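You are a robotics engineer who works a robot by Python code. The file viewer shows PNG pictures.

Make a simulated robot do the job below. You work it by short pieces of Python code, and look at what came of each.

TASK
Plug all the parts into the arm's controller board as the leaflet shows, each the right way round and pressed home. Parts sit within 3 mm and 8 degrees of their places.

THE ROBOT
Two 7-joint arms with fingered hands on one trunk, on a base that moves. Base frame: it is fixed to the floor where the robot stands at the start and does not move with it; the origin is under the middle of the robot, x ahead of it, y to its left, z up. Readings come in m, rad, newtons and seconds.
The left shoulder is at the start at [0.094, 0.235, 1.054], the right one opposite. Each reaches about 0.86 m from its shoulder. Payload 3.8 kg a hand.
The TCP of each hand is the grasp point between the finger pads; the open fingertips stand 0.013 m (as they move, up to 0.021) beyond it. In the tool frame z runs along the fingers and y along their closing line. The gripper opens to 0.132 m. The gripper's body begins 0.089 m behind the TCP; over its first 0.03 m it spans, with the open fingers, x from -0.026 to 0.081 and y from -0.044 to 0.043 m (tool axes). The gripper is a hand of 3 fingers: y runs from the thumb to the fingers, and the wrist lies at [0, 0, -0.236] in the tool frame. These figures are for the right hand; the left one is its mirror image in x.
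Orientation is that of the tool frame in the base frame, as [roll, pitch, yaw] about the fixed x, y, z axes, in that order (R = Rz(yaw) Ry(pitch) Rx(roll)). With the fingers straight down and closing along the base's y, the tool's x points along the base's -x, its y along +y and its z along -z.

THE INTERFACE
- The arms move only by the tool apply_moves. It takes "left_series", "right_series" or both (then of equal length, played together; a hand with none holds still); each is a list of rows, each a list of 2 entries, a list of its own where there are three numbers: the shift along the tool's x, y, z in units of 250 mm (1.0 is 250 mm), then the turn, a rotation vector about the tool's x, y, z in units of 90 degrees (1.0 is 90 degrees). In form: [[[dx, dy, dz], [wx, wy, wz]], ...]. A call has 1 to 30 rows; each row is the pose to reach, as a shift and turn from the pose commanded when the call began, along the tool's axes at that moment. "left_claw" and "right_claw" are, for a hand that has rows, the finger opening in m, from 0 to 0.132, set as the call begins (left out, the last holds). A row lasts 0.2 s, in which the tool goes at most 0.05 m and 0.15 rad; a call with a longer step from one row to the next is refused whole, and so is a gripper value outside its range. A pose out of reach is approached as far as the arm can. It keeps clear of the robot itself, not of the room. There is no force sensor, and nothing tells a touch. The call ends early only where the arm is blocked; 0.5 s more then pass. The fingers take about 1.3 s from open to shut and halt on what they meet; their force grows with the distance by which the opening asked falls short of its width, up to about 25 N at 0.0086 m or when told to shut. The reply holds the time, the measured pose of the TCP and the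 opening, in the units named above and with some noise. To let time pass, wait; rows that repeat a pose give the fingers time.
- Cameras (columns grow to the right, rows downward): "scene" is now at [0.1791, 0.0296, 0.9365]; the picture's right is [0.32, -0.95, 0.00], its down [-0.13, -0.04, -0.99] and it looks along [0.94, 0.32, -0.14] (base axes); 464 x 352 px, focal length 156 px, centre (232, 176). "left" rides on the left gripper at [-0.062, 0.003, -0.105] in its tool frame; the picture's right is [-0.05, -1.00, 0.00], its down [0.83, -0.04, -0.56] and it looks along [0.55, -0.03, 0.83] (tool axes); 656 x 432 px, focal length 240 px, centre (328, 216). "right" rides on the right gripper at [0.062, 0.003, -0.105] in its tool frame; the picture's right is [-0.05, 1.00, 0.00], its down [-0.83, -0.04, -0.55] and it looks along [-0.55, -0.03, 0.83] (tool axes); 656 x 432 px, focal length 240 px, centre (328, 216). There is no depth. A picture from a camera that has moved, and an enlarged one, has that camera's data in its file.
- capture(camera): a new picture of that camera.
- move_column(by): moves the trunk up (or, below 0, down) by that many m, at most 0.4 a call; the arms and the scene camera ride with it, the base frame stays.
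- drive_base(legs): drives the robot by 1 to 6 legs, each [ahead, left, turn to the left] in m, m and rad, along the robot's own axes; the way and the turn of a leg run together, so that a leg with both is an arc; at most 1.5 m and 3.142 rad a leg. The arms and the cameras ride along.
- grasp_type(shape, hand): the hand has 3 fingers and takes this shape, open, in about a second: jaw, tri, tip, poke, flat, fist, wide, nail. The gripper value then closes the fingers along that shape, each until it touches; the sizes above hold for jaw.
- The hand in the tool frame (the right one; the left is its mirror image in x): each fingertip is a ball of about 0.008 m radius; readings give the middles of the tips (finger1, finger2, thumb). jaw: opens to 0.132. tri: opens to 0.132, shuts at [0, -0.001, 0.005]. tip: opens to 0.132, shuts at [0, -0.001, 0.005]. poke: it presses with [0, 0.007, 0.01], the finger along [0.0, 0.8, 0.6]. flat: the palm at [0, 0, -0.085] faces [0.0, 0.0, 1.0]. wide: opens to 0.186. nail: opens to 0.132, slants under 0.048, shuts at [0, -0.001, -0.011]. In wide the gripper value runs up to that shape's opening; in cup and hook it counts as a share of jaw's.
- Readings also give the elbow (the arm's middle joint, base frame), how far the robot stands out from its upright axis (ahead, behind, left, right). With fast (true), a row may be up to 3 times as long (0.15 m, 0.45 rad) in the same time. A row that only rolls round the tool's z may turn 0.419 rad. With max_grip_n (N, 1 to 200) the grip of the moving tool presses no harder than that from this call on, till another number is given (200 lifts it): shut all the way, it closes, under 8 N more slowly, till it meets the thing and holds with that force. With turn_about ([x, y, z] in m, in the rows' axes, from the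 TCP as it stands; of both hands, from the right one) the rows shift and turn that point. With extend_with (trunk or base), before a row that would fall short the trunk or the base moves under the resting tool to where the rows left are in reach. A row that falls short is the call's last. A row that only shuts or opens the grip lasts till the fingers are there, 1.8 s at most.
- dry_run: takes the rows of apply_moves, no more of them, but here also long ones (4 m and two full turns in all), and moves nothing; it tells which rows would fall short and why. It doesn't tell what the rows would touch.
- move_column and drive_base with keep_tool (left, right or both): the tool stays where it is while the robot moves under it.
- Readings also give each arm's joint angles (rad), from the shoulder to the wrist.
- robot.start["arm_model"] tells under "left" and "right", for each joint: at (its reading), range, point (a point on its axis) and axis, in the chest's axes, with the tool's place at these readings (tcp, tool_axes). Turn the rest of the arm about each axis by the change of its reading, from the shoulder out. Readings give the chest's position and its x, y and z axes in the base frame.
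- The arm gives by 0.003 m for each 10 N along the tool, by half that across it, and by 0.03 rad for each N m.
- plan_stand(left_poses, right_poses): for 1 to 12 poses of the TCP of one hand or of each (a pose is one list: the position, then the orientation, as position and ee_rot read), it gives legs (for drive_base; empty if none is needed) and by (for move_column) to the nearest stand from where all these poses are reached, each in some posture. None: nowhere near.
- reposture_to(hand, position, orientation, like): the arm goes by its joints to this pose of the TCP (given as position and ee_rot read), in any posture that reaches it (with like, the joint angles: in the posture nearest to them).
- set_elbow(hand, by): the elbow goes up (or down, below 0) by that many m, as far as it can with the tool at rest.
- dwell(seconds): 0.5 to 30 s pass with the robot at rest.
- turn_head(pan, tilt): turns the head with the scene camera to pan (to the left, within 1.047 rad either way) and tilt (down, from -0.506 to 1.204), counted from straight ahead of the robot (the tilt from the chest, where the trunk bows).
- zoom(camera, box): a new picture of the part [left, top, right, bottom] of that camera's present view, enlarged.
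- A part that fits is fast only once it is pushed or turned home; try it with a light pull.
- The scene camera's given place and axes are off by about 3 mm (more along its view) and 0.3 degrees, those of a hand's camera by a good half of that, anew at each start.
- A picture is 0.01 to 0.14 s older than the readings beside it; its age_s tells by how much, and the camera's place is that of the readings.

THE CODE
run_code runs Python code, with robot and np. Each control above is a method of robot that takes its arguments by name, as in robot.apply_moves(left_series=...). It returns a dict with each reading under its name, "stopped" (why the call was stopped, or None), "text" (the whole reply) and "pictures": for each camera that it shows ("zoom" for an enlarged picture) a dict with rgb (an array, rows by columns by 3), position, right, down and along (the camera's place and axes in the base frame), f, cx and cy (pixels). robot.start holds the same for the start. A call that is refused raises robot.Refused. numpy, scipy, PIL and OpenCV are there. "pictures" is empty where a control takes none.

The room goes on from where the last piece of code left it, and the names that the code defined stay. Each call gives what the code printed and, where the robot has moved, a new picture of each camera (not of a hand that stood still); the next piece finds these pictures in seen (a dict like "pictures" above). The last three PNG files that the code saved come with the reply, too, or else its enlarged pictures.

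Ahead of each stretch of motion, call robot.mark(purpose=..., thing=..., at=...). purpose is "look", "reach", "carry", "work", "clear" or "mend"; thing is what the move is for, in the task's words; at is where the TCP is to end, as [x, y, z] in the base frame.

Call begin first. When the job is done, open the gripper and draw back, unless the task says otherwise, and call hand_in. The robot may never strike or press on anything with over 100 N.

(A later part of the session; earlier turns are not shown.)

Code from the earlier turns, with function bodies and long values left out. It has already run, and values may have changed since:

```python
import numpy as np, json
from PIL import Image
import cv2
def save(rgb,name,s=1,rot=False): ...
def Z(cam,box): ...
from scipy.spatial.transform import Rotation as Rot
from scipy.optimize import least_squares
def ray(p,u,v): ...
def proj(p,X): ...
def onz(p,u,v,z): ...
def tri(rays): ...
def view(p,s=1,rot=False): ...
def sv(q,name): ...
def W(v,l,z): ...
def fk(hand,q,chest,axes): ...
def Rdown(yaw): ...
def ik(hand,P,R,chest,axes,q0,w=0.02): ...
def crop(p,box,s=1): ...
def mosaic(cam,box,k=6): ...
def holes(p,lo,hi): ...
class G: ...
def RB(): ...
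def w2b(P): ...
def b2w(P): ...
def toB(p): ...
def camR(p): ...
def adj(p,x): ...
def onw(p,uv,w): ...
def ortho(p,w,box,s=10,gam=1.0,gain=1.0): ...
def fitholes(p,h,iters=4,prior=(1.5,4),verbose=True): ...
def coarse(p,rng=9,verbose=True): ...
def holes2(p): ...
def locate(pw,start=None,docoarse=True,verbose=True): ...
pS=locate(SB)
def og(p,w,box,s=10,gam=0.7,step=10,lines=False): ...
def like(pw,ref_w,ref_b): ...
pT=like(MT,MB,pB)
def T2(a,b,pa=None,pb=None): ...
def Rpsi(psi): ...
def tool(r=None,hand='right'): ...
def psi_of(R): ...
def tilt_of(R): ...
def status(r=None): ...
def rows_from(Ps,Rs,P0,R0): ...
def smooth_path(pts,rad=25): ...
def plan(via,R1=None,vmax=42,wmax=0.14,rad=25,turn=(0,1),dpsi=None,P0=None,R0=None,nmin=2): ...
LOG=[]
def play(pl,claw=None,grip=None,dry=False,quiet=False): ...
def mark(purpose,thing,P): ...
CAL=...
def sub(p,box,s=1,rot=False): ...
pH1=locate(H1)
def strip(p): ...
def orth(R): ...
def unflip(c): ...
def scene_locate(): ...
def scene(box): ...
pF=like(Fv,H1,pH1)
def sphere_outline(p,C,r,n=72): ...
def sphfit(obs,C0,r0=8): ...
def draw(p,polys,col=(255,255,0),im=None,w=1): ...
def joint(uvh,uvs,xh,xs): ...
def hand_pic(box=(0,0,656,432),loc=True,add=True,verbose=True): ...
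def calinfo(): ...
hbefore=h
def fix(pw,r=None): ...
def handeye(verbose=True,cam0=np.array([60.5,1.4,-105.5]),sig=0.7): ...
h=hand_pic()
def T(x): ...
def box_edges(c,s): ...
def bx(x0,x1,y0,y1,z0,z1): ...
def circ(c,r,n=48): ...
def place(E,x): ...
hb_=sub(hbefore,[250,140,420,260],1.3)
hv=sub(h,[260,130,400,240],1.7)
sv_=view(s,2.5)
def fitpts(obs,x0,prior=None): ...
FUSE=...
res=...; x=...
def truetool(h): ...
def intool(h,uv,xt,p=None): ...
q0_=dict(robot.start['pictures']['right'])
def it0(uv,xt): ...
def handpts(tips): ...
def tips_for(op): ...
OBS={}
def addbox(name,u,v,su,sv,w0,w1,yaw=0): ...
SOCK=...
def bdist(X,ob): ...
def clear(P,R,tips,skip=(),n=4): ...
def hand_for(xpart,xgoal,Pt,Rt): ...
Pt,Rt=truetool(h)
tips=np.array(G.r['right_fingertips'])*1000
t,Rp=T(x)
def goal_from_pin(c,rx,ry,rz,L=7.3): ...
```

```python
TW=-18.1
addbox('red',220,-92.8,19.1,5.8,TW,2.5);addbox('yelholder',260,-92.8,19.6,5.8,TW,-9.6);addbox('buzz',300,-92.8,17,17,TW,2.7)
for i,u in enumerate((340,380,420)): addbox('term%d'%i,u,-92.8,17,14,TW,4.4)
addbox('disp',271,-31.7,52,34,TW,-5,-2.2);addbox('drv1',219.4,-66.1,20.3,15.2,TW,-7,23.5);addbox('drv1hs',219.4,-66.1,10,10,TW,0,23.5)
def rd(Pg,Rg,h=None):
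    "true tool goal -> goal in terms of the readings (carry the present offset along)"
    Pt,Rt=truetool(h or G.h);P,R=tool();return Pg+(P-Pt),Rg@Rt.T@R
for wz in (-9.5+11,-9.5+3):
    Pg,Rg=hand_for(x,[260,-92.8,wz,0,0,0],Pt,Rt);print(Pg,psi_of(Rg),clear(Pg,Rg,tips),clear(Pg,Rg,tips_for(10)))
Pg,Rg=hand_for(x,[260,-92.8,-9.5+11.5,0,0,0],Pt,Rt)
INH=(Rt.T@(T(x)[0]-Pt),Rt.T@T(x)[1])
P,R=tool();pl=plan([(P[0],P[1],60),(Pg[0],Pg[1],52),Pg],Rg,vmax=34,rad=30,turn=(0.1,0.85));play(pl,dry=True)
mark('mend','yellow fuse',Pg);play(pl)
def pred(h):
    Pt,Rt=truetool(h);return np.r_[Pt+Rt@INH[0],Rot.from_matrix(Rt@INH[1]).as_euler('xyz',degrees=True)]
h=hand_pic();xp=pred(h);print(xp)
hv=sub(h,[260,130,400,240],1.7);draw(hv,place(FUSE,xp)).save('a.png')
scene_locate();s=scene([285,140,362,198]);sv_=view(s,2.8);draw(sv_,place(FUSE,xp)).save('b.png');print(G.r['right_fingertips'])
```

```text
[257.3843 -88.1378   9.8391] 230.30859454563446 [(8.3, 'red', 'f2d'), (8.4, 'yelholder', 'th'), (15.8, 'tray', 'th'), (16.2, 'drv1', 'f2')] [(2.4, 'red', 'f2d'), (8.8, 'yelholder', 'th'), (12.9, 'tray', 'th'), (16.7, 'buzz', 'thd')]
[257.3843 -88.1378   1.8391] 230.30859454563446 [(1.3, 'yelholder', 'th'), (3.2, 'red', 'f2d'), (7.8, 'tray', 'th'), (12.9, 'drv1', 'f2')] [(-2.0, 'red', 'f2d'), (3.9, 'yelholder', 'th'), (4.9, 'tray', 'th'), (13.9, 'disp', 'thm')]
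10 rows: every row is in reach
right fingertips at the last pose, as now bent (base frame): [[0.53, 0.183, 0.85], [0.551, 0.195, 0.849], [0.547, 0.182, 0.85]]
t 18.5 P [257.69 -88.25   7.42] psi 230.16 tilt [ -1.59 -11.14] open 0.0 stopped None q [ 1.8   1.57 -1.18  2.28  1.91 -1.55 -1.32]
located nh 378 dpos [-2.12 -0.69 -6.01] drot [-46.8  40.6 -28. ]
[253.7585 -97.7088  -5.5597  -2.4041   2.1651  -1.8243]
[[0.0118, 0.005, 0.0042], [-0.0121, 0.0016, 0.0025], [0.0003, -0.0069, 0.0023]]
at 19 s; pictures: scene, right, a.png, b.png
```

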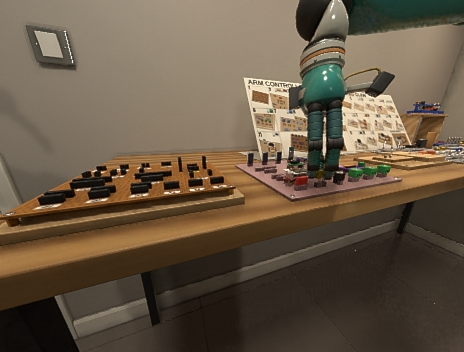

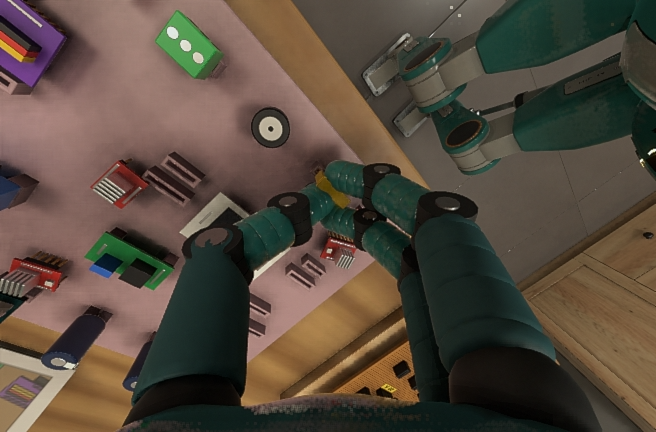

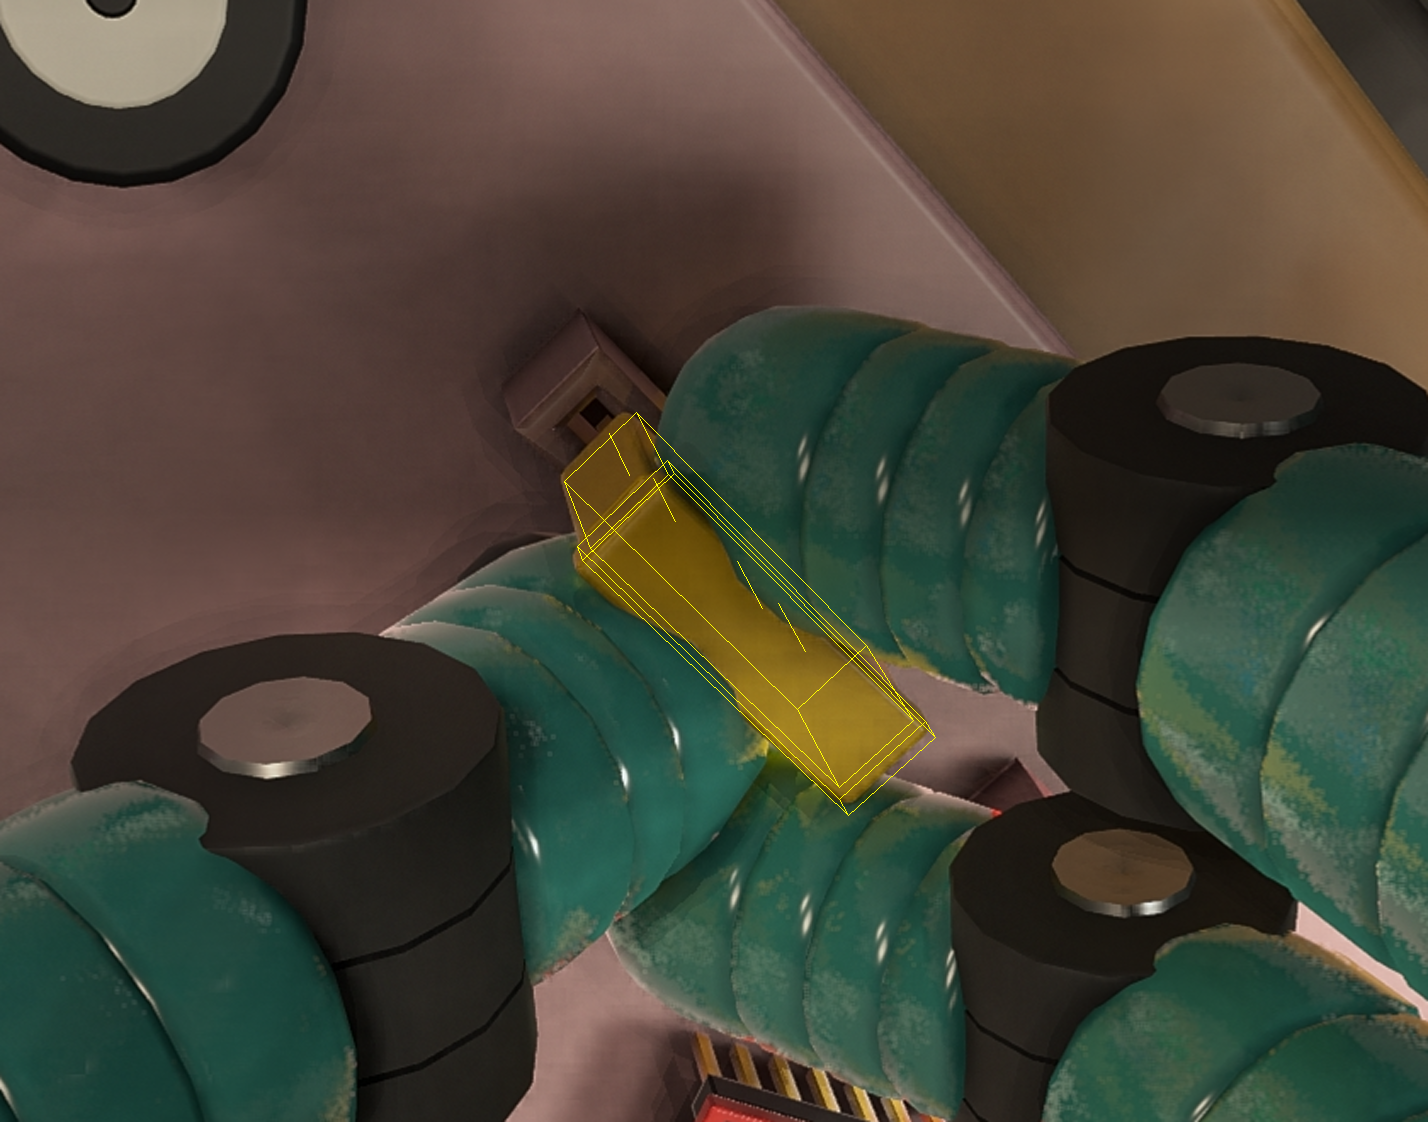

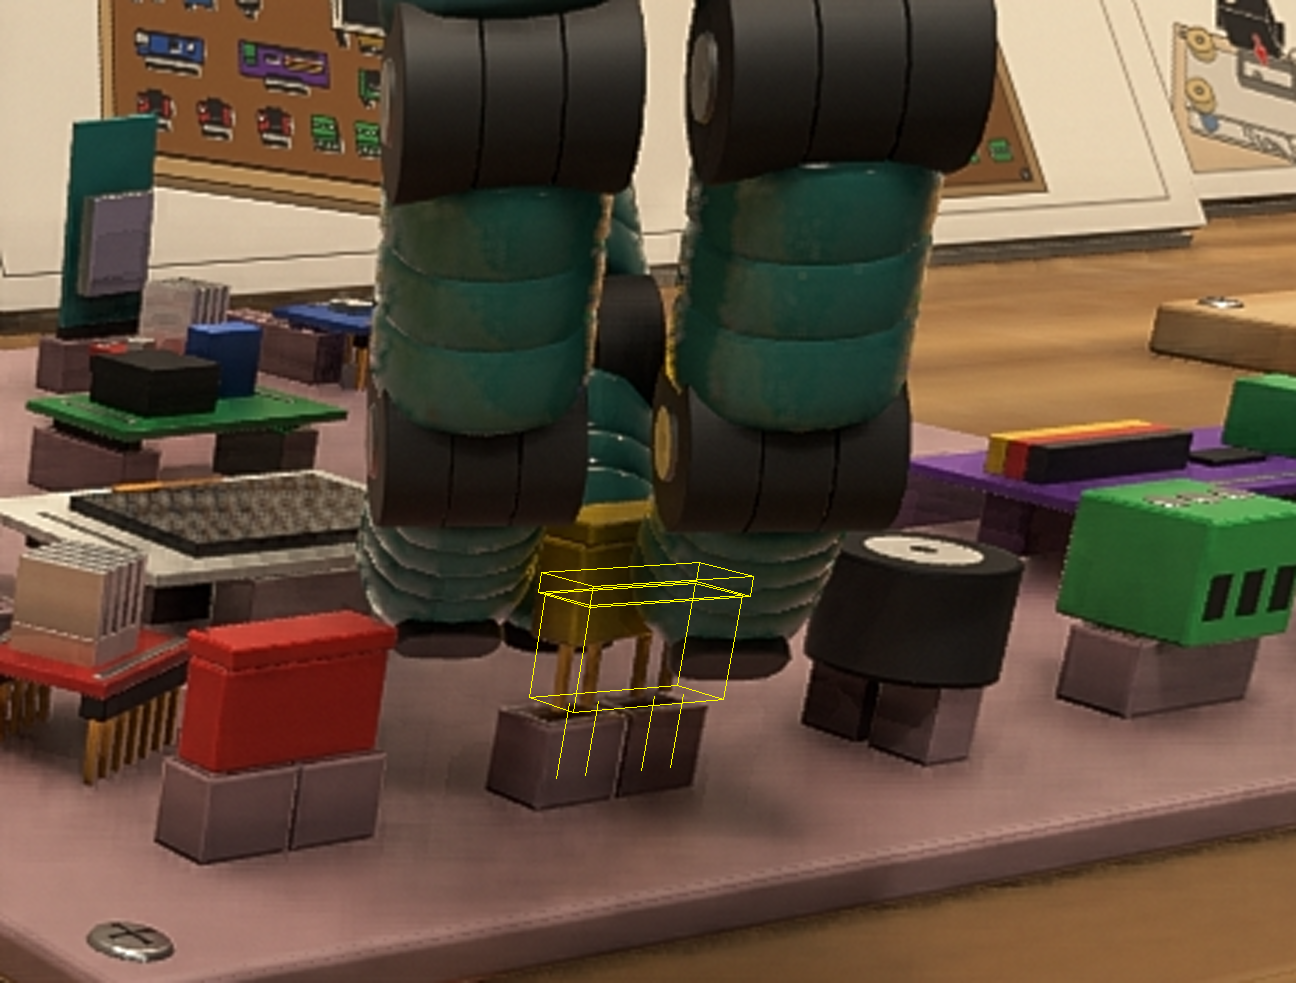

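```python
CAL.pop()
LS=10
def patch(p,c,hs,m=0):
    return ortho(p,c[2],(c[0]-hs[0]-m,c[1]-hs[1]-m,c[0]+hs[0]+m+1e-6,c[1]+hs[1]+m+1e-6),LS)
def gray(a): return cv2.GaussianBlur(np.sqrt(a.astype(np.float32).mean(2)),(0,0),1.5)
def match(p,lm,m=4):
    c,hs=lm['c'],lm['hs'];S_=patch(p,c,hs,m);Tm=lm['g']
    mm=cv2.matchTemplate(gray(S_),Tm,cv2.TM_CCOEFF_NORMED);_,mx,_,(x,y)=cv2.minMaxLoc(mm)
    if x in(0,mm.shape[1]-1) or y in(0,mm.shape[0]-1): return 0,None
    sx=(mm[y,x-1]-mm[y,x+1])/(2*(mm[y,x-1]-2*mx+mm[y,x+1])-1e-9);sy=(mm[y-1,x]-mm[y+1,x])/(2*(mm[y-1,x]-2*mx+mm[y+1,x])-1e-9)
    return mx,np.array([(x+sx)/LS-m,-((y+sy)/LS-m),0])
LM={}
def addlm(name,p,c,hs,p2=None):
    c=np.array(c,float);lm=dict(c=c,hs=hs,g=gray(patch(p,c,hs,1))[LS:-LS,LS:-LS])
    if p2 is not None:
        for it in range(2):
            mx,d=match(p2,lm,3)
            if mx>0.7:
                X,e=tri([ray(p,*proj(p,lm['c'])),ray(p2,*proj(p2,lm['c']+d))]);c=onw(p,proj(p,lm['c']),X[2])[0];lm=dict(c=c,hs=hs,g=gray(patch(p,c,hs,1))[LS:-LS,LS:-LS])
        print(name,round(mx,2),c.round(2),round(e[0],2) if mx>0.7 else None)
    LM[name]=lm
addlm('buzz',pH1,(300,-92.8,2.7),(6,6),pT)
addlm('scrFL',pH1,(191.9,-107.6,-17.4),(4,4),pT)
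addlm('buckL',pH1,(289.7,18,-7),(2,8),pT);addlm('buckR',pH1,(320,17,-7),(2,4),pT)
addlm('dispL',pH1,(249,-30.7,-7),(2.5,10),pT);addlm('dispR',pH1,(293.2,-32.3,-7),(2.5,6),pT);addlm('dispO',pH1,(271.4,-18.3,-6.3),(9.5,2),pT)
for i,u in enumerate((214.6,256.6,298.6)): addlm('cap%d'%i,pH1,(u,77.2,15.6),(5,4.5),pT)
addlm('h1',pH1,(230.3,27.3,-9.6),(26,2.8),pT);addlm('h2',pH1,(230.3,7.1,-9.6),(14,2.8),pT)
addlm('h3',pH1,(316,-31,-9.6),(11,2.8),pT);addlm('h4',pH1,(316,-43.7,-9.6),(8.5,2.8),pT)
og(pT,4.5,(325,-112,445,-75),8,0.8).save('a.png');og(pT,6.3,(350,0,440,35),8,0.8).save('b.png')
print(onw(pT,(1175,724),-17.4))
```

```text
buzz 0.99 [299.98 -92.8    2.52] 0.02
scrFL 0 [ 191.9 -107.6  -17.4] None
buckL 0.93 [289.9   17.15  -5.73] 0.01
buckR 0.91 [319.96  16.03  -5.54] 0.09
dispL 0.88 [249.05 -30.75  -6.88] 0.04
dispR 0.89 [293.21 -32.34  -6.89] 0.01
dispO 0.95 [271.28 -18.1   -6.73] 0.01
cap0 0.95 [214.53  77.31  15.51] 0.01
cap1 0.96 [256.57  77.29  15.52] 0.02
cap2 0.97 [298.59  77.26  15.55] 0.0
h1 0.99 [230.04  27.67 -10.12] 0.02
h2 0.99 [230.02   7.44 -10.16] 0.0
h3 0.96 [316.   -30.84 -10.03] 0.01
h4 0.98 [316.   -43.56 -10.08] 0.04
[[ 437.5374 -107.8107  -17.4   ]]
at 19 s; pictures: a.png, b.png
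```

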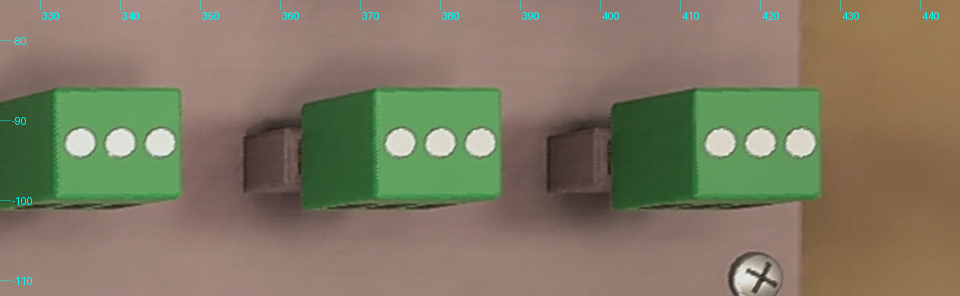

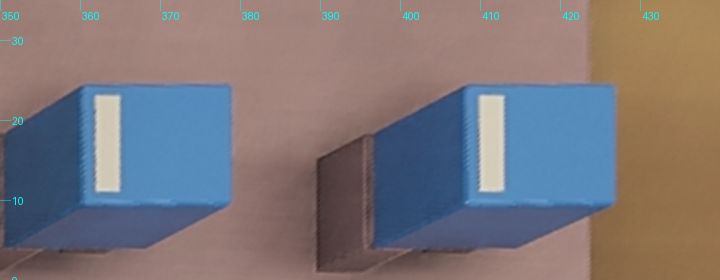

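```python
for i,u in enumerate((340,380,420)): addlm('term%d'%i,pT,(u,-92.8,4.5),(7,4))
addlm('rel0',pT,(364.5,17.2,6.3),(4,7));addlm('rel1',pT,(412.5,17.2,6.3),(4,7))
addlm('purA',pT,(403,-39.6,-6.9),(13.5,1.8));addlm('purB',pT,(403,-59.7,-6.9),(25.5,1.8))
addlm('scrFL',pT,(191.9,-107.6,-17.4),(4,4));addlm('scrBL',pT,(191.9,102.4,-17.4),(4,4));addlm('scrFR',pT,(437.6,-107.8,-17.4),(4,4))
addlm('h5',pT,(220,-30.84,-10.1),(11,2.8));addlm('h6',pT,(220,-43.56,-10.1),(8.5,2.8))
def locate_tray(q,verbose=True,m=4):
    q0=q
    for it in range(2):
        Xs=[];px=[];names=[]
        for k,lm in LM.items():
            uv=proj(q,lm['c']);H_,W_=q['rgb'].shape[:2]
            if not(0<uv[0]<W_ and 0<uv[1]<H_) or (lm['c']-q['position'])@q['along']<0: continue
            mx,d=match(q,lm,m if it==0 else 2)
            if mx>0.8: Xs.append(lm['c']);px.append(proj(q,lm['c']+d));names.append(k)
        if not Xs: print('no landmarks');return q0
        Xs=np.array(Xs);px=np.array(px)
        def f(x):
            p=adj(q0,x);dist=np.linalg.norm(Xs-p['position'],axis=1)
            return np.r_[((proj(p,Xs)-px)*(dist/p['f'])[:,None]).ravel()/0.12,x[:3]/1.2,x[3:]/2.5]
        s=least_squares(f,np.zeros(6),loss='soft_l1');q=adj(q0,s.x)
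    if verbose: print('tray fix',len(names),'adj',s.x.round(2),'res',{n:round(float(e),2) for n,e in zip(names,np.linalg.norm(s.fun[:-6].reshape(-1,2),axis=1)*0.12) if e>0.25},'rms %.2f'%(s.fun[:-6].std()*0.12))
    q['nl']=len(names);return q
def hand_pic(verbose=True,where=None):
    m=mosaic('right',(0,0,656,432));G.hw=strip(m);q=fix(m)
    where=where or('tray' if tool()[0][0]>150 else 'board')
    if where=='tray':
        p=locate_tray(q,verbose)
    else:
        p=locate(m,start=q,docoarse=True,verbose=False)
        if verbose: print('board fix nh',p.get('nh'),'dpos',(p['position']-q['position']).round(2),'drot',(Rot.from_matrix(camR(p)@camR(q).T).as_rotvec()*1000).round(1))
    CAL.append(dict(pw=strip(m),pb=strip(p),r=strip(G.r),cmd=getattr(G,'cmd',None)))
    G.h=p;Pt,Rt=truetool(p)
    if verbose:
        print('true tool',Pt.round(2),'psi %.2f'%psi_of(Rt),'tilt',tilt_of(Rt).round(2),('true-cmd %s'%(Pt-G.cmd[0]).round(2)) if hasattr(G,'cmd') else '')
    return p
q=locate_tray(fix(hbefore,CAL[2]['r']));print(q['position']-hbefore['position'])
h=hand_pic();xp=pred(h);print(xp)
hv=sub(h,[280,140,380,220],2.2);draw(hv,place(FUSE,xp)+bx(250.2,269.8,-95.7,-89.9,-18.1,-10.1)).save('a.png')
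draw(sv_,place(FUSE,xp)+bx(250.2,269.8,-95.7,-89.9,-18.1,-10.1)).crop((400,450,850,850)).resize((1350,1200),Image.BICUBIC).save('b.png')
```

```text
tray fix 10 adj [-0.03  0.05  0.02 -0.4  -0.74  0.64] res {'dispL': 0.53} rms 0.13
[-0.0337 -0.0241  0.081 ]
tray fix 9 adj [-0.73 -0.54 -0.08  2.04 -1.86  2.82] res {} rms 0.04
true tool [257.11 -88.71   7.28] psi 230.32 tilt [ -1.45 -11.03] 
[259.7566 -93.305   -1.0859   0.4327  -0.2214  -0.0114]
at 19 s; pictures: a.png, b.png
```

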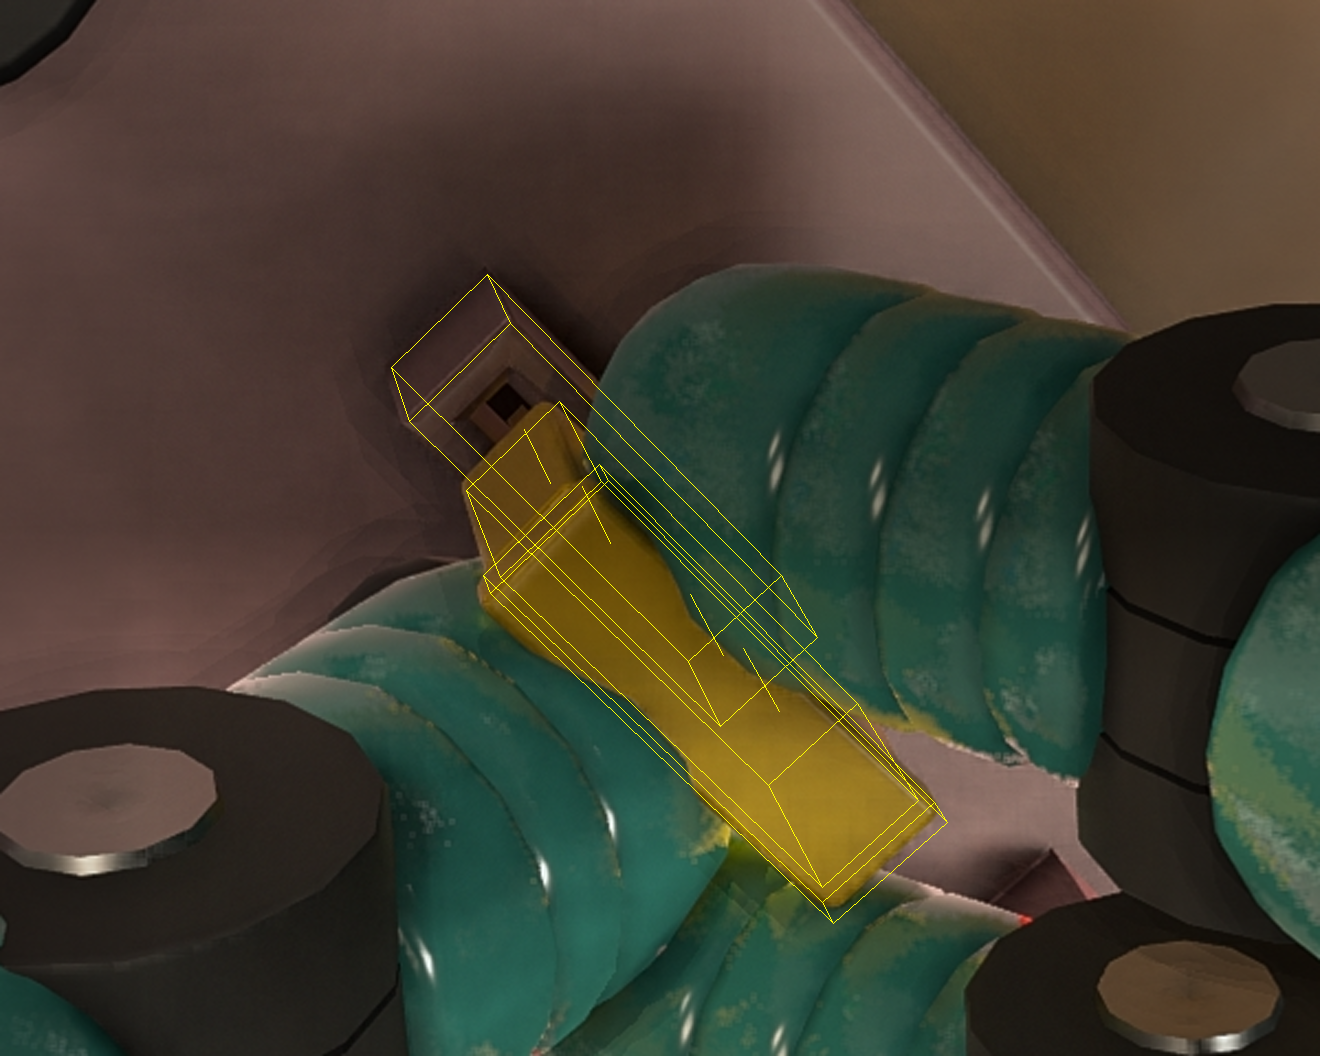

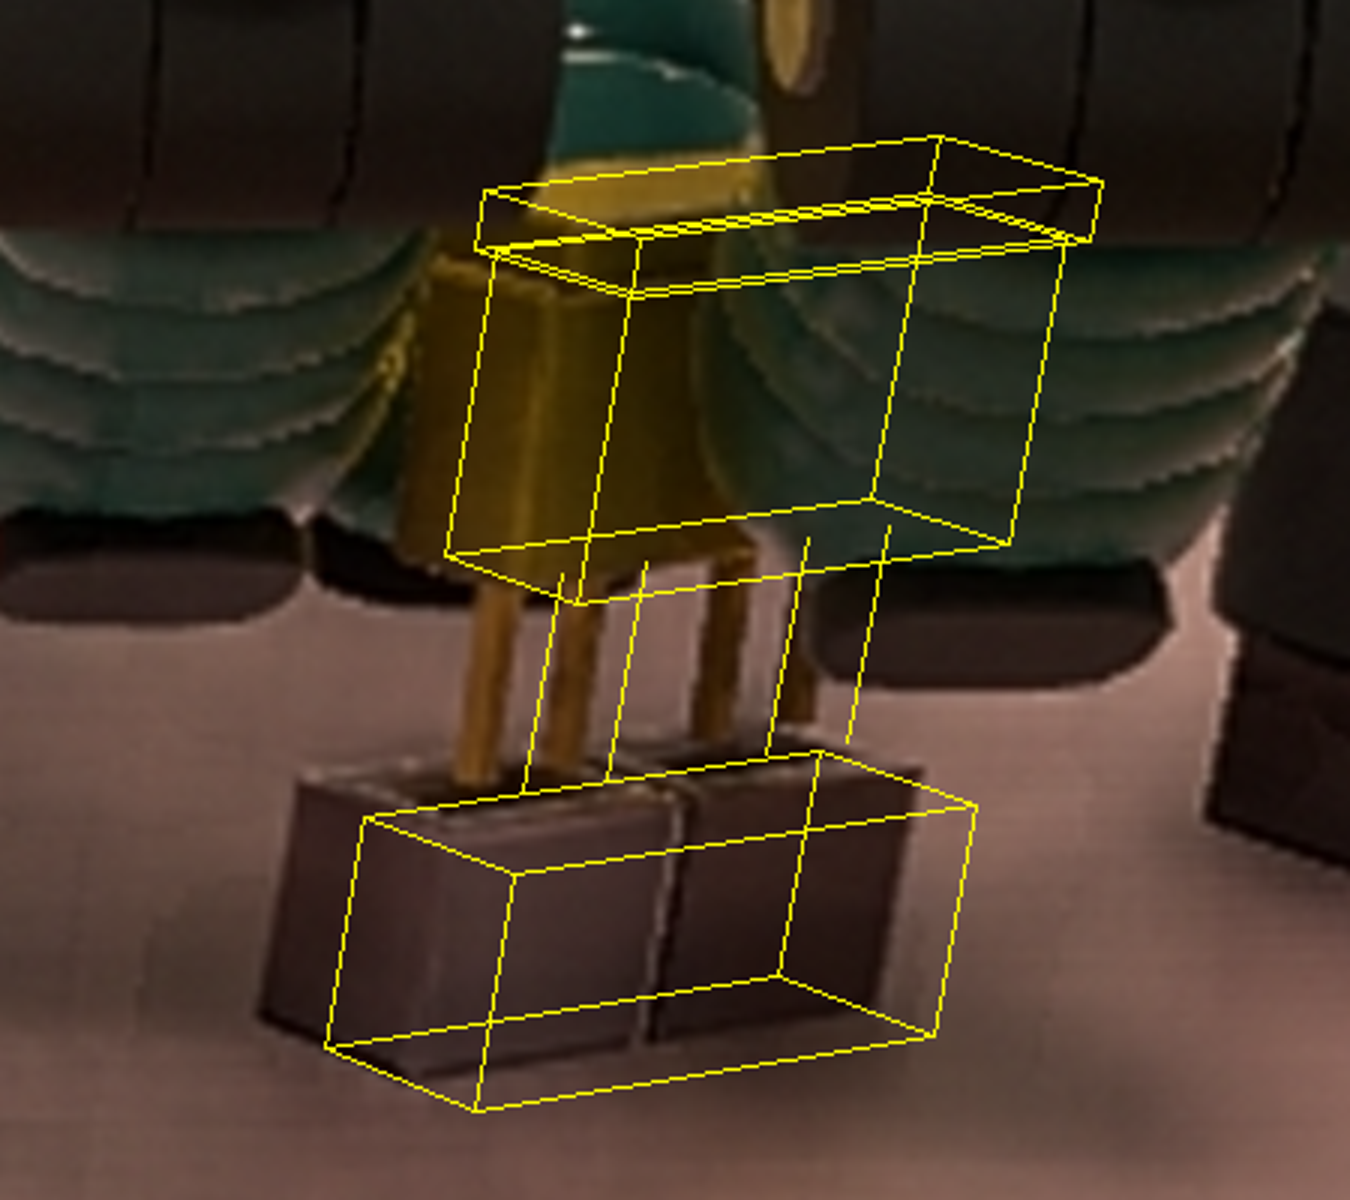

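```python
G.sb0=strip(pS)
def scene_locate(verbose=False):
    SBn=mosaic('scene',[0,150,250,240]);q=dict(SBn)
    for k in('position','right','down','along'): q[k]=G.sb0[k]
    p=locate(SBn,start=q,docoarse=True,verbose=verbose);G.sw,G.sb=strip(SBn),strip(p);G.sfull=p
    d=p['position']-G.sb0['position']
    if np.linalg.norm(d)>1 or verbose: print('scene moved',d.round(2),p.get('nh'))
    return p
print('was',G.sb['position']);scene_locate(True)
s=scene([285,140,362,198]);sz=view(crop(view(s,2.8),(400,450,850,850)),3)
x2,res=fitpts([(hv,[(9.55,2.9,12),(-9.55,-2.9,12),(-9.55,2.9,12),(9.05,2.5,0),(9.05,-2.5,0)],[(477,602),(938,808),(832,910),(462,490),(548,399)]),
 (sz,[(-6.9,0,-7.3),(-3.4,0,-7.3),(3.4,0,-7.3),(6.9,0,-7.3),(-9.05,-2.5,0),(-9.05,2.5,0)],[(473,782),(563,770),(712,739),(797,722),(515,590),(395,562)])],xp);print(x2,res.round(2))
draw(hv,place(FUSE,x2)+bx(250.2,269.8,-95.7,-89.9,-18.1,-10.1)).save('a.png')
draw(sz,place(FUSE,x2)+bx(250.2,269.8,-95.7,-89.9,-18.1,-10.1)).save('b.png')
```

```text
was [  41.6587 -268.9962   74.6542]
labels 7 res mm 0.02 [ 0.06 -0.11 -0.67  0.28 -0.04 -0.29]
holes 1798 of 1954 rms px 0.22 adj [ 0.01 -0.08  0.04 -0.11  0.09  0.18]
scene moved [ 0.07 -0.19 -0.63] 1954
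[260.1354 -93.3154  -1.4498  -0.6996  -1.4247   1.3762] [ 0.11 -0.09  0.12  0.22 -0.08  0.23 -0.19 -0.08  0.   -0.07  0.17  0.07 -0.17 -0.06  0.07 -0.01 -0.17  0.07  0.36  0.29 -0.14 -0.25]
at 19 s; pictures: a.png, b.png
```

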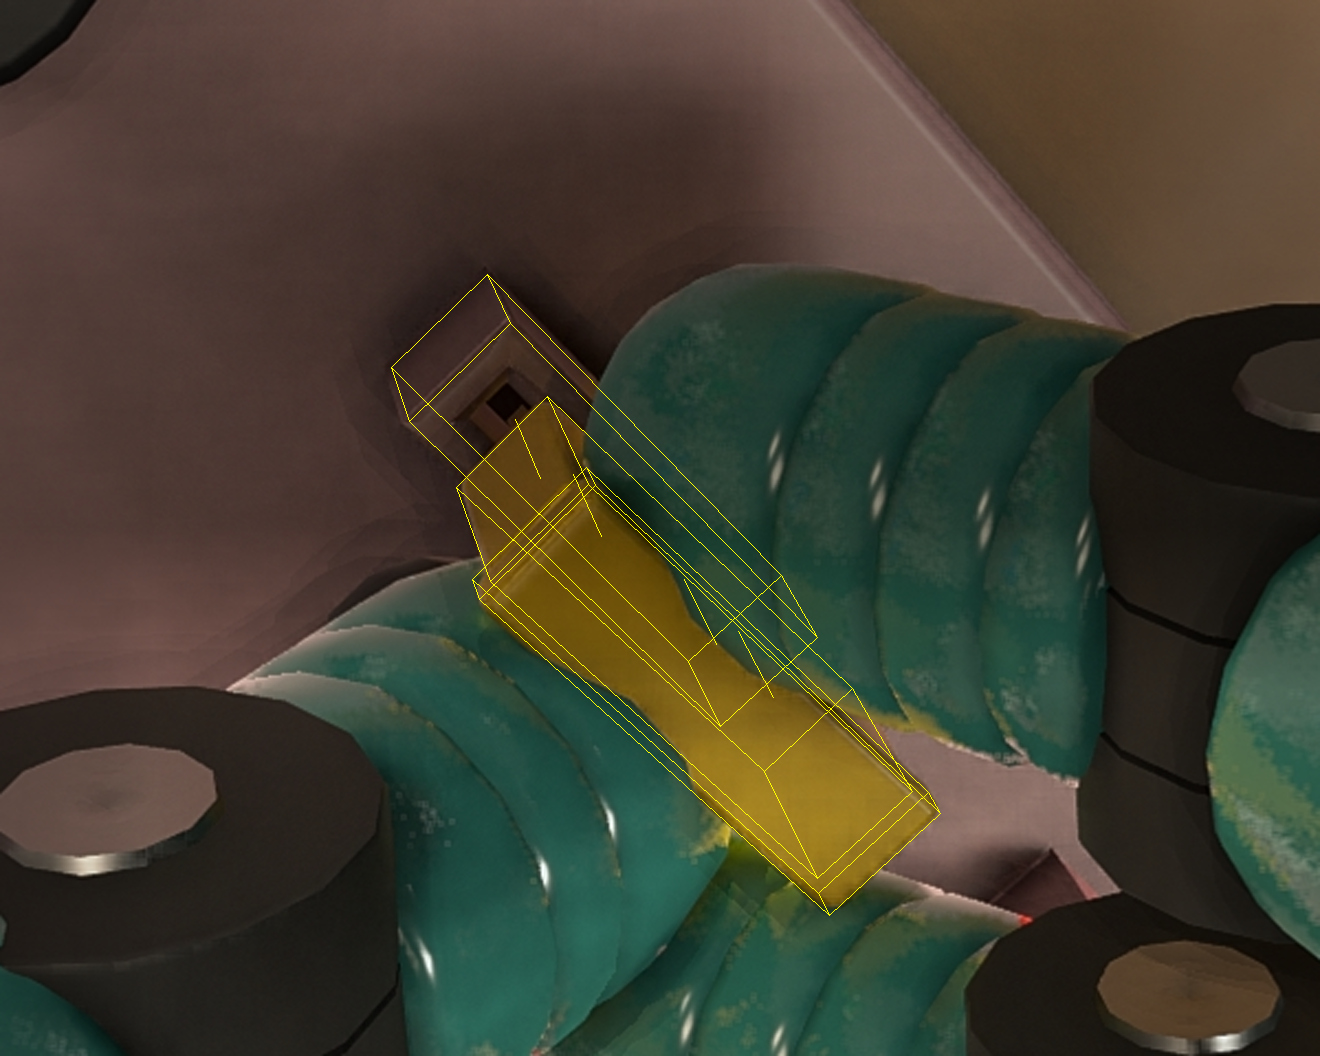

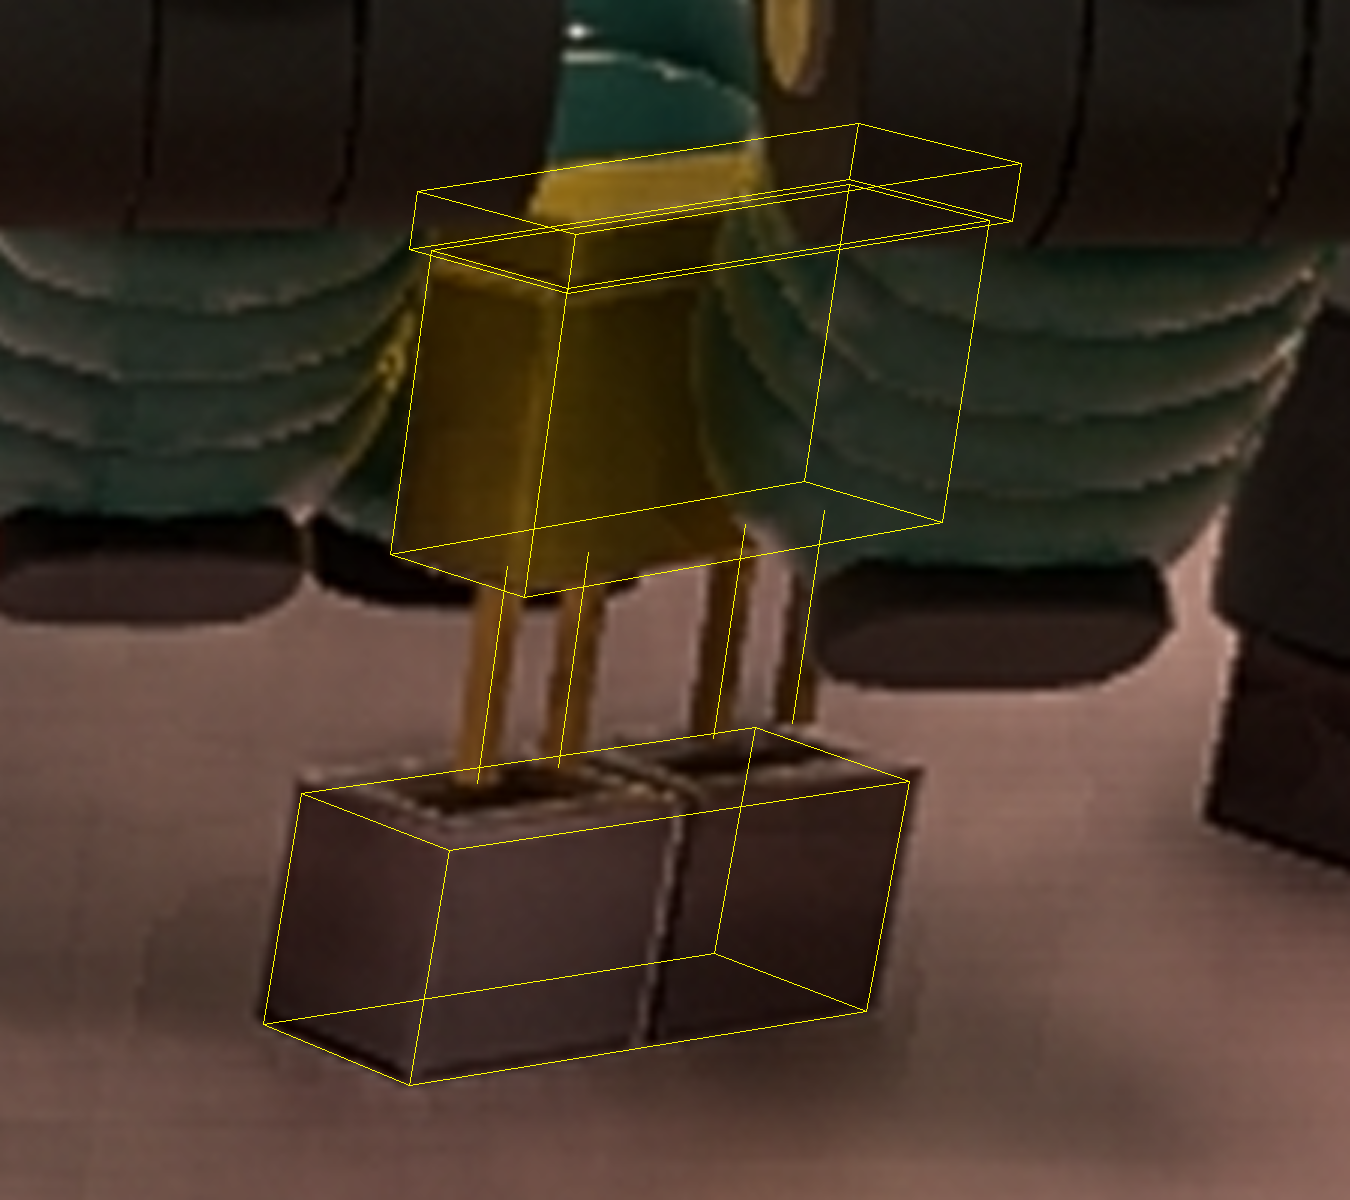

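```python
G.cmd=truetool(h)
def mv(via,R1=None,claw=None,grip=None,dry=False,quiet=False,**kw):
    pl=plan(via,R1,P0=G.cmd[0],R0=G.cmd[1],**kw)
    r=play(pl,claw=claw,grip=grip,dry=dry,quiet=quiet)
    if not dry:
        G.prev=G.cmd;G.cmd=(pl[0][-1],pl[1][-1]);LOG[-1]['cmd']=G.cmd
        if r['stopped']: print(r['text'])
    return r
def grip(op,force=None,n=1,quiet=False):
    kw={} if force is None else {'max_grip_n':force}
    r=robot.apply_moves(right_series=[[[0,0,0],[0,0,0]]]*n,right_claw=op/1000,**kw);G.r=r;LOG.append(strip(r));LOG[-1]['cmd']=G.cmd
    if not quiet: status();print('tips',(np.array(r['right_fingertips'])*1000).round(1).tolist())
    return r
def c_of(Pg,Rg):
    "true goal -> commanded goal, using the latest camera fix"
    Pt,Rt=truetool(G.h);Pc,Rc=CAL[-1]['cmd'] or G.cmd;return Pg+(Pc-Pt),Rg@Rt.T@Rc
P,R=G.cmd
mark('mend','yellow fuse',P+[0,0,-4.3])
mv([P+[-0.2,0.6,-0.7],P+[-0.2,0.6,-4.3]],vmax=2,rad=0.5)
h=hand_pic();scene_locate();s=scene([285,140,362,198]);sz=view(crop(view(s,2.8),(400,450,850,850)),2);sv(sz,'b.png')
```

```text
t 19.6 P [257.33 -88.52   4.32] psi 230.28 tilt [ -1.61 -11.11] open 0.0 stopped None q [ 1.79  1.57 -1.18  2.28  1.9  -1.54 -1.32]
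tray fix 9 adj [-0.68  0.14 -0.67  2.55 -2.33  1.39] res {} rms 0.04
true tool [256.88 -88.16   3.58] psi 230.36 tilt [ -1.46 -10.97] true-cmd [-0.03 -0.06  0.6 ]
at 20 s; pictures: scene, right, b.png
```

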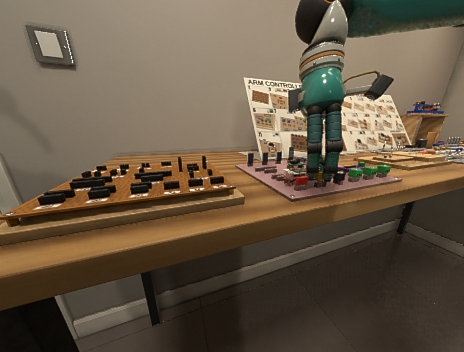

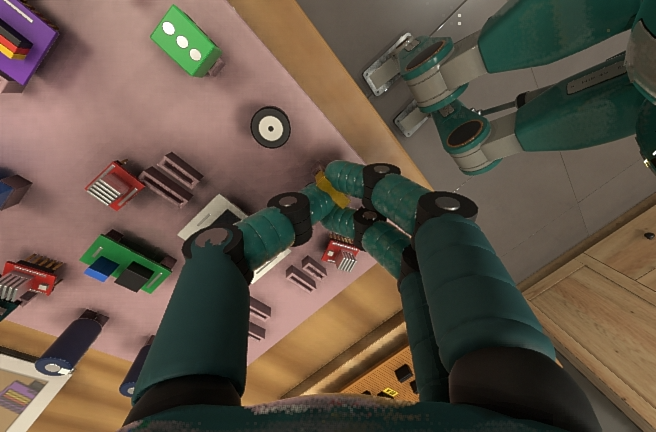

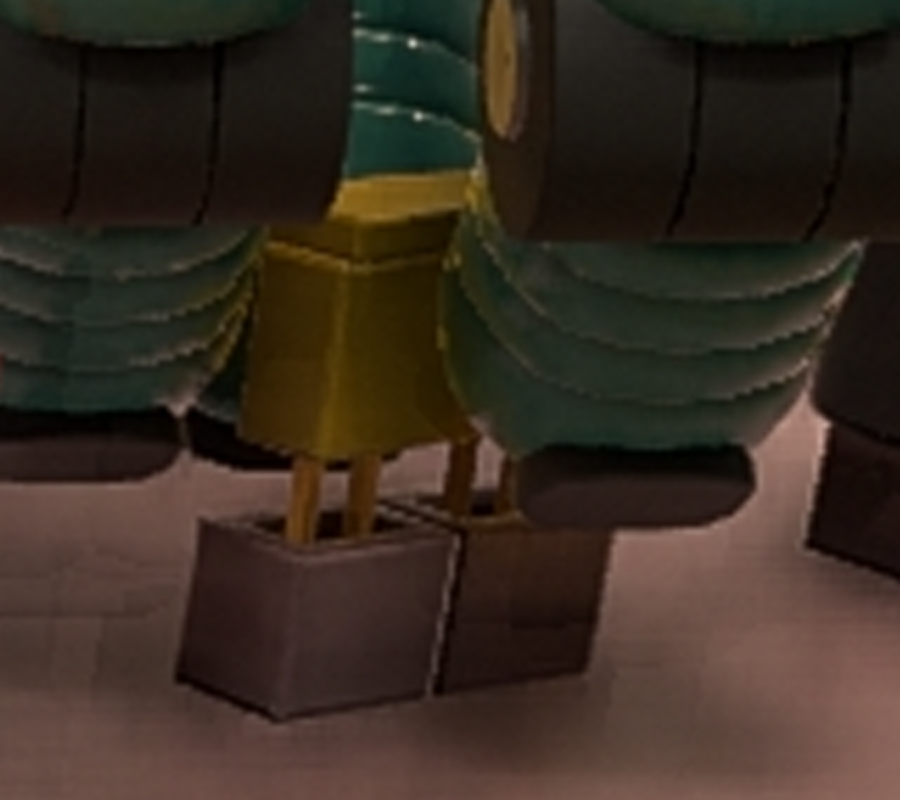

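```python
s_prev=like(sv_,G.sw,G.sb);Pt,Rt=truetool(CAL[-2]['pb'])
def on_y(p,uv,y):
    o,d=ray(p,*uv);o=Rt.T@(o-Pt);d=Rt.T@d;return (o+d*(y-o[1])/d[1]).round(2)
print([on_y(s_prev,uv,28.5) for uv in[(456,480),(523,480)]],[on_y(s_prev,uv,31.5) for uv in[(764,480),(840,480)]])
print([on_y(s_prev,uv,49) for uv in[(485,100),(563,100)]],[on_y(s_prev,uv,49) for uv in[(820,80),(906,80)]])
print(truetool(hbefore),tool(CAL[2]['r']))
mark('clear','yellow fuse',G.cmd[0])
grip(5.5,force=5)
h=hand_pic();sv(sub(h,[260,130,400,240],1.3),'a.png');s=scene([285,140,362,198]);sv(view(s,2.5),'b.png')
```

```text
[array([-326.63,   28.5 ,   20.41]), array([-338.14,   28.5 ,   20.57])] [array([-377.93,   31.5 ,   20.66]), array([-392.33,   31.5 ,   20.87])]
[array([-314.9 ,   49.  ,   64.11]), array([-327.74,   49.  ,   64.95])] [array([-373.13,   49.  ,   70.61]), array([-389.18,   49.  ,   71.7 ])]
(array([258.7177, -92.3275,   4.453 ]), array([[ 1.    , -0.0024, -0.0069],
       [-0.0024, -1.    , -0.0029],
       [-0.0069,  0.0029, -1.    ]])) (array([258.7072, -92.3387,   4.5151]), array([[ 1.    , -0.003 , -0.007 ],
       [-0.003 , -1.    , -0.0026],
       [-0.007 ,  0.0026, -1.    ]]))
t 20.4 P [257.37 -88.71   4.22] psi 230.28 tilt [ -1.61 -11.11] open 3.9 stopped None q [ 1.79  1.57 -1.18  2.28  1.9  -1.54 -1.32]
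tips [[12.5, 7.5, 4.9], [-12.3, 3.7, 3.0], [-0.4, -8.6, 2.6]]
tray fix 10 adj [-0.7   0.26 -0.58  2.01 -2.44  1.39] res {} rms 0.04
true tool [256.91 -88.3    3.56] psi 230.35 tilt [ -1.46 -11.  ] true-cmd [-0.   -0.19  0.58]
at 20 s; pictures: scene, right, a.png, b.png
```

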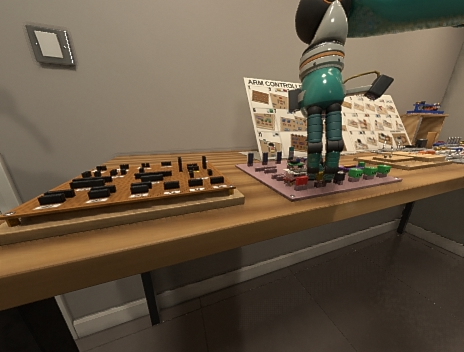

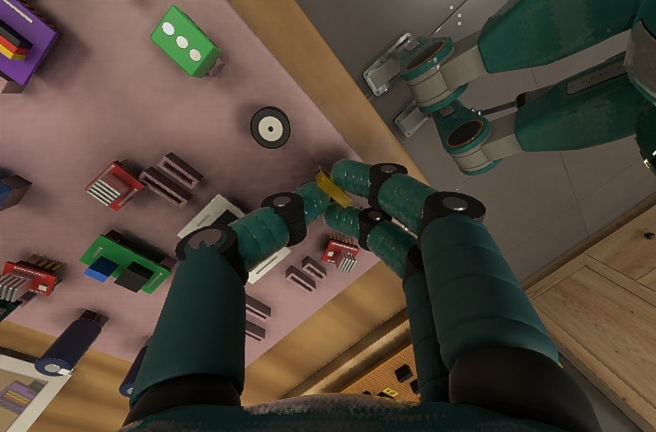

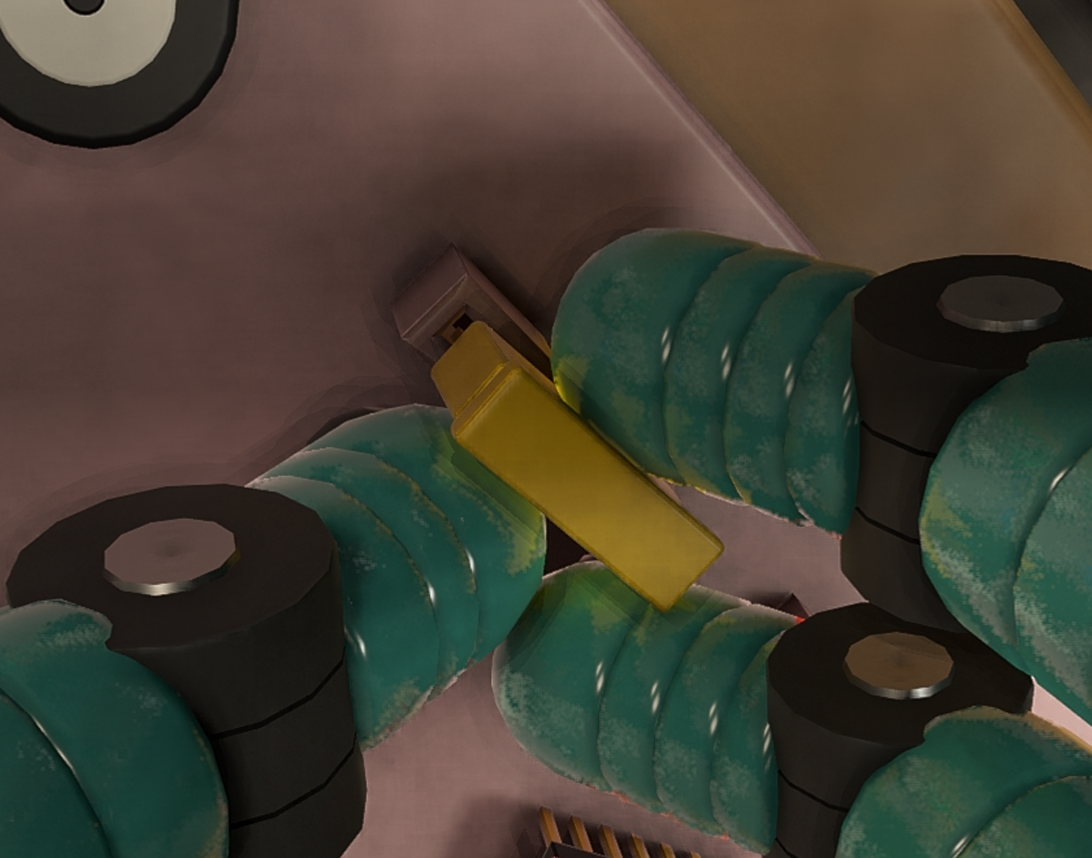

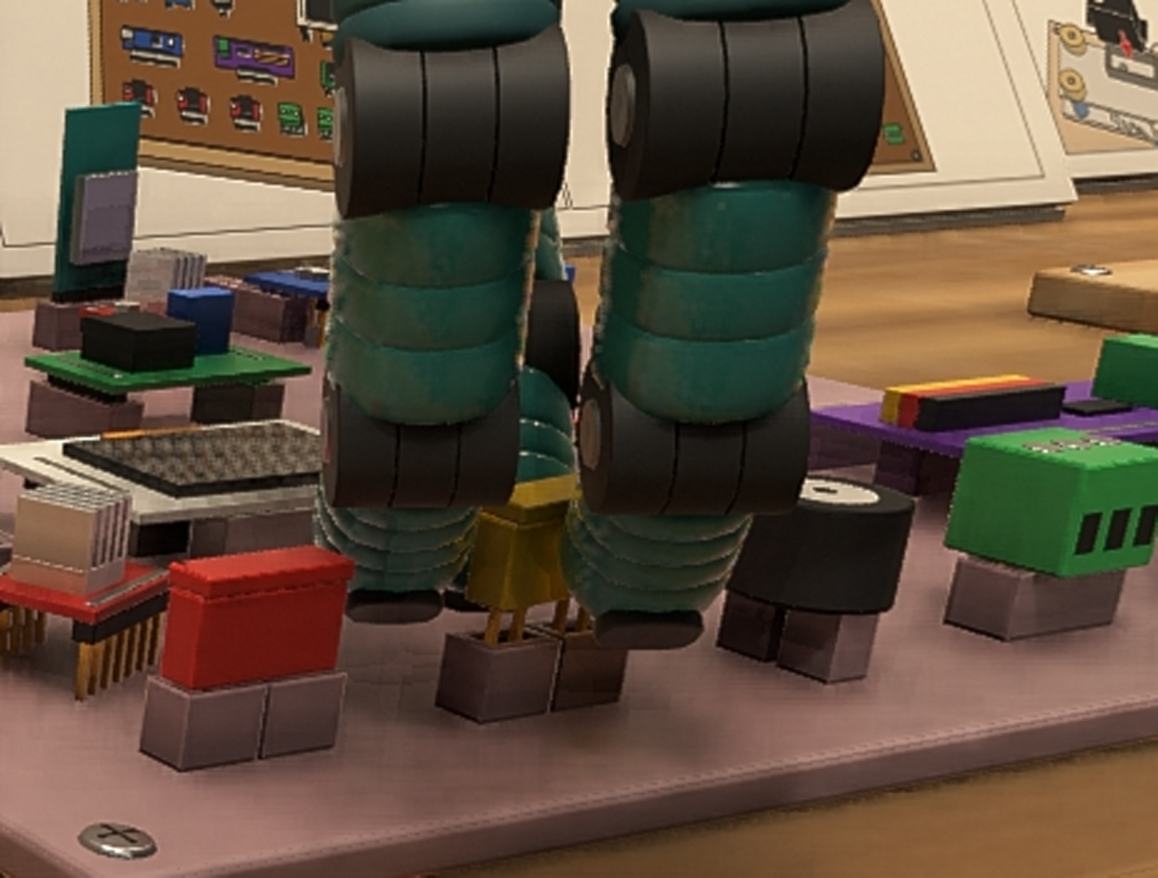

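```python
s_prev=dict(sv_);s_prev.update({k:G.sb[k] for k in('position','right','down','along')});Pt,Rt=truetool(CAL[-3]['pb']);print(Pt)
print([on_y(s_prev,uv,28.5) for uv in[(456,480),(523,480)]],[on_y(s_prev,uv,31.5) for uv in[(764,480),(840,480)]])
print([on_y(s_prev,uv,49) for uv in[(485,100),(563,100)]],[on_y(s_prev,uv,49) for uv in[(820,80),(906,80)]])
Pt,Rt=truetool(h)
for y2 in (3.7,6,9,12.5): print(y2,clear(Pt,Rt,[(12,12,5),(-12,y2,4),(0,-13,4)],n=2))
print(G.r['text'])
```

```text
[257.1094 -88.7054   7.2781]
[array([-14.05,  28.5 ,  -7.36]), array([-8.79, 28.5 , -7.26])] [array([ 8.8 , 31.5 , -7.12]), array([14.29, 31.5 , -7.01])]
[array([-14.95,  49.  , -39.07]), array([ -9.44,  49.  , -38.69])] [array([  8.  ,  49.  , -39.02]), array([ 13.63,  49.  , -38.62])]
3.7 [(2.1, 'red', 'f2d'), (3.4, 'yelholder', 'f2')]
6 [(1.4, 'red', 'f2d'), (3.7, 'yelholder', 'f2')]
9 [(0.4, 'red', 'f2d'), (4.1, 'yelholder', 'th')]
12.5 [(-0.8, 'red', 'f2d'), (4.1, 'yelholder', 'th')]
time_s: 20.4
left_position: [0.7374, 0.7939, 1.041]
left_ee_rot: [-3.141, 0.0, 2.974]
left_opening: 0.132
left_shape: jaw
left_fingertips: [[-0.0121, 0.0744, 0.0046], [0.0122, 0.074, 0.0055], [0.0, -0.0748, 0.004]]
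left_joint angles: [1.96, 1.695, -0.883, 1.74, -1.225, 2.011, -0.934]
left_elbow: [0.5331, 0.967, 1.1397]
right_position: [0.5429, 0.1863, 0.8488]
right_ee_rot: [2.972, -0.101, -2.419]
right_opening: 0.0039
right_shape: jaw
right_fingertips: [[0.0125, 0.0075, 0.0049], [-0.0123, 0.0037, 0.003], [-0.0004, -0.0086, 0.0026]]
right_joint angles: [1.794, 1.566, -1.182, 2.276, 1.895, -1.541, -1.321]
right_elbow: [0.3974, -0.0549, 1.0992]
right joints allow a turn about the tool's z of: [4.363, -1.571]
trunk travel left (down, up): [-0.35, 0.132]
robot x, y, heading: [0.2306, 0.4905, -0.166]
stands out: [0.535, 0.28, 0.587, 0.578]
chest position: [0.2766, 0.4813, 1.0485]
chest axes: [[0.8611, -0.1474, -0.4867], [0.1687, 0.9857, 0.0], [0.4797, -0.0821, 0.8736]]
head pan, tilt: [-0.351, 0.298]
at 20 s; pictures: none, as the robot has not moved
```

```python
grip(9.5)
s=scene([285,140,362,198]);sv(view(s,2),'b.png')
```

```text
t 21.4 P [257.35 -88.62   4.32] psi 230.28 tilt [ -1.61 -11.11] open 9.7 stopped None q [ 1.79  1.57 -1.18  2.28  1.9  -1.54 -1.32]
tips [[12.7, 12.2, 4.4], [-11.6, 11.0, 4.0], [0.1, -12.4, 3.8]]
at 21 s; pictures: scene, right, b.png
```

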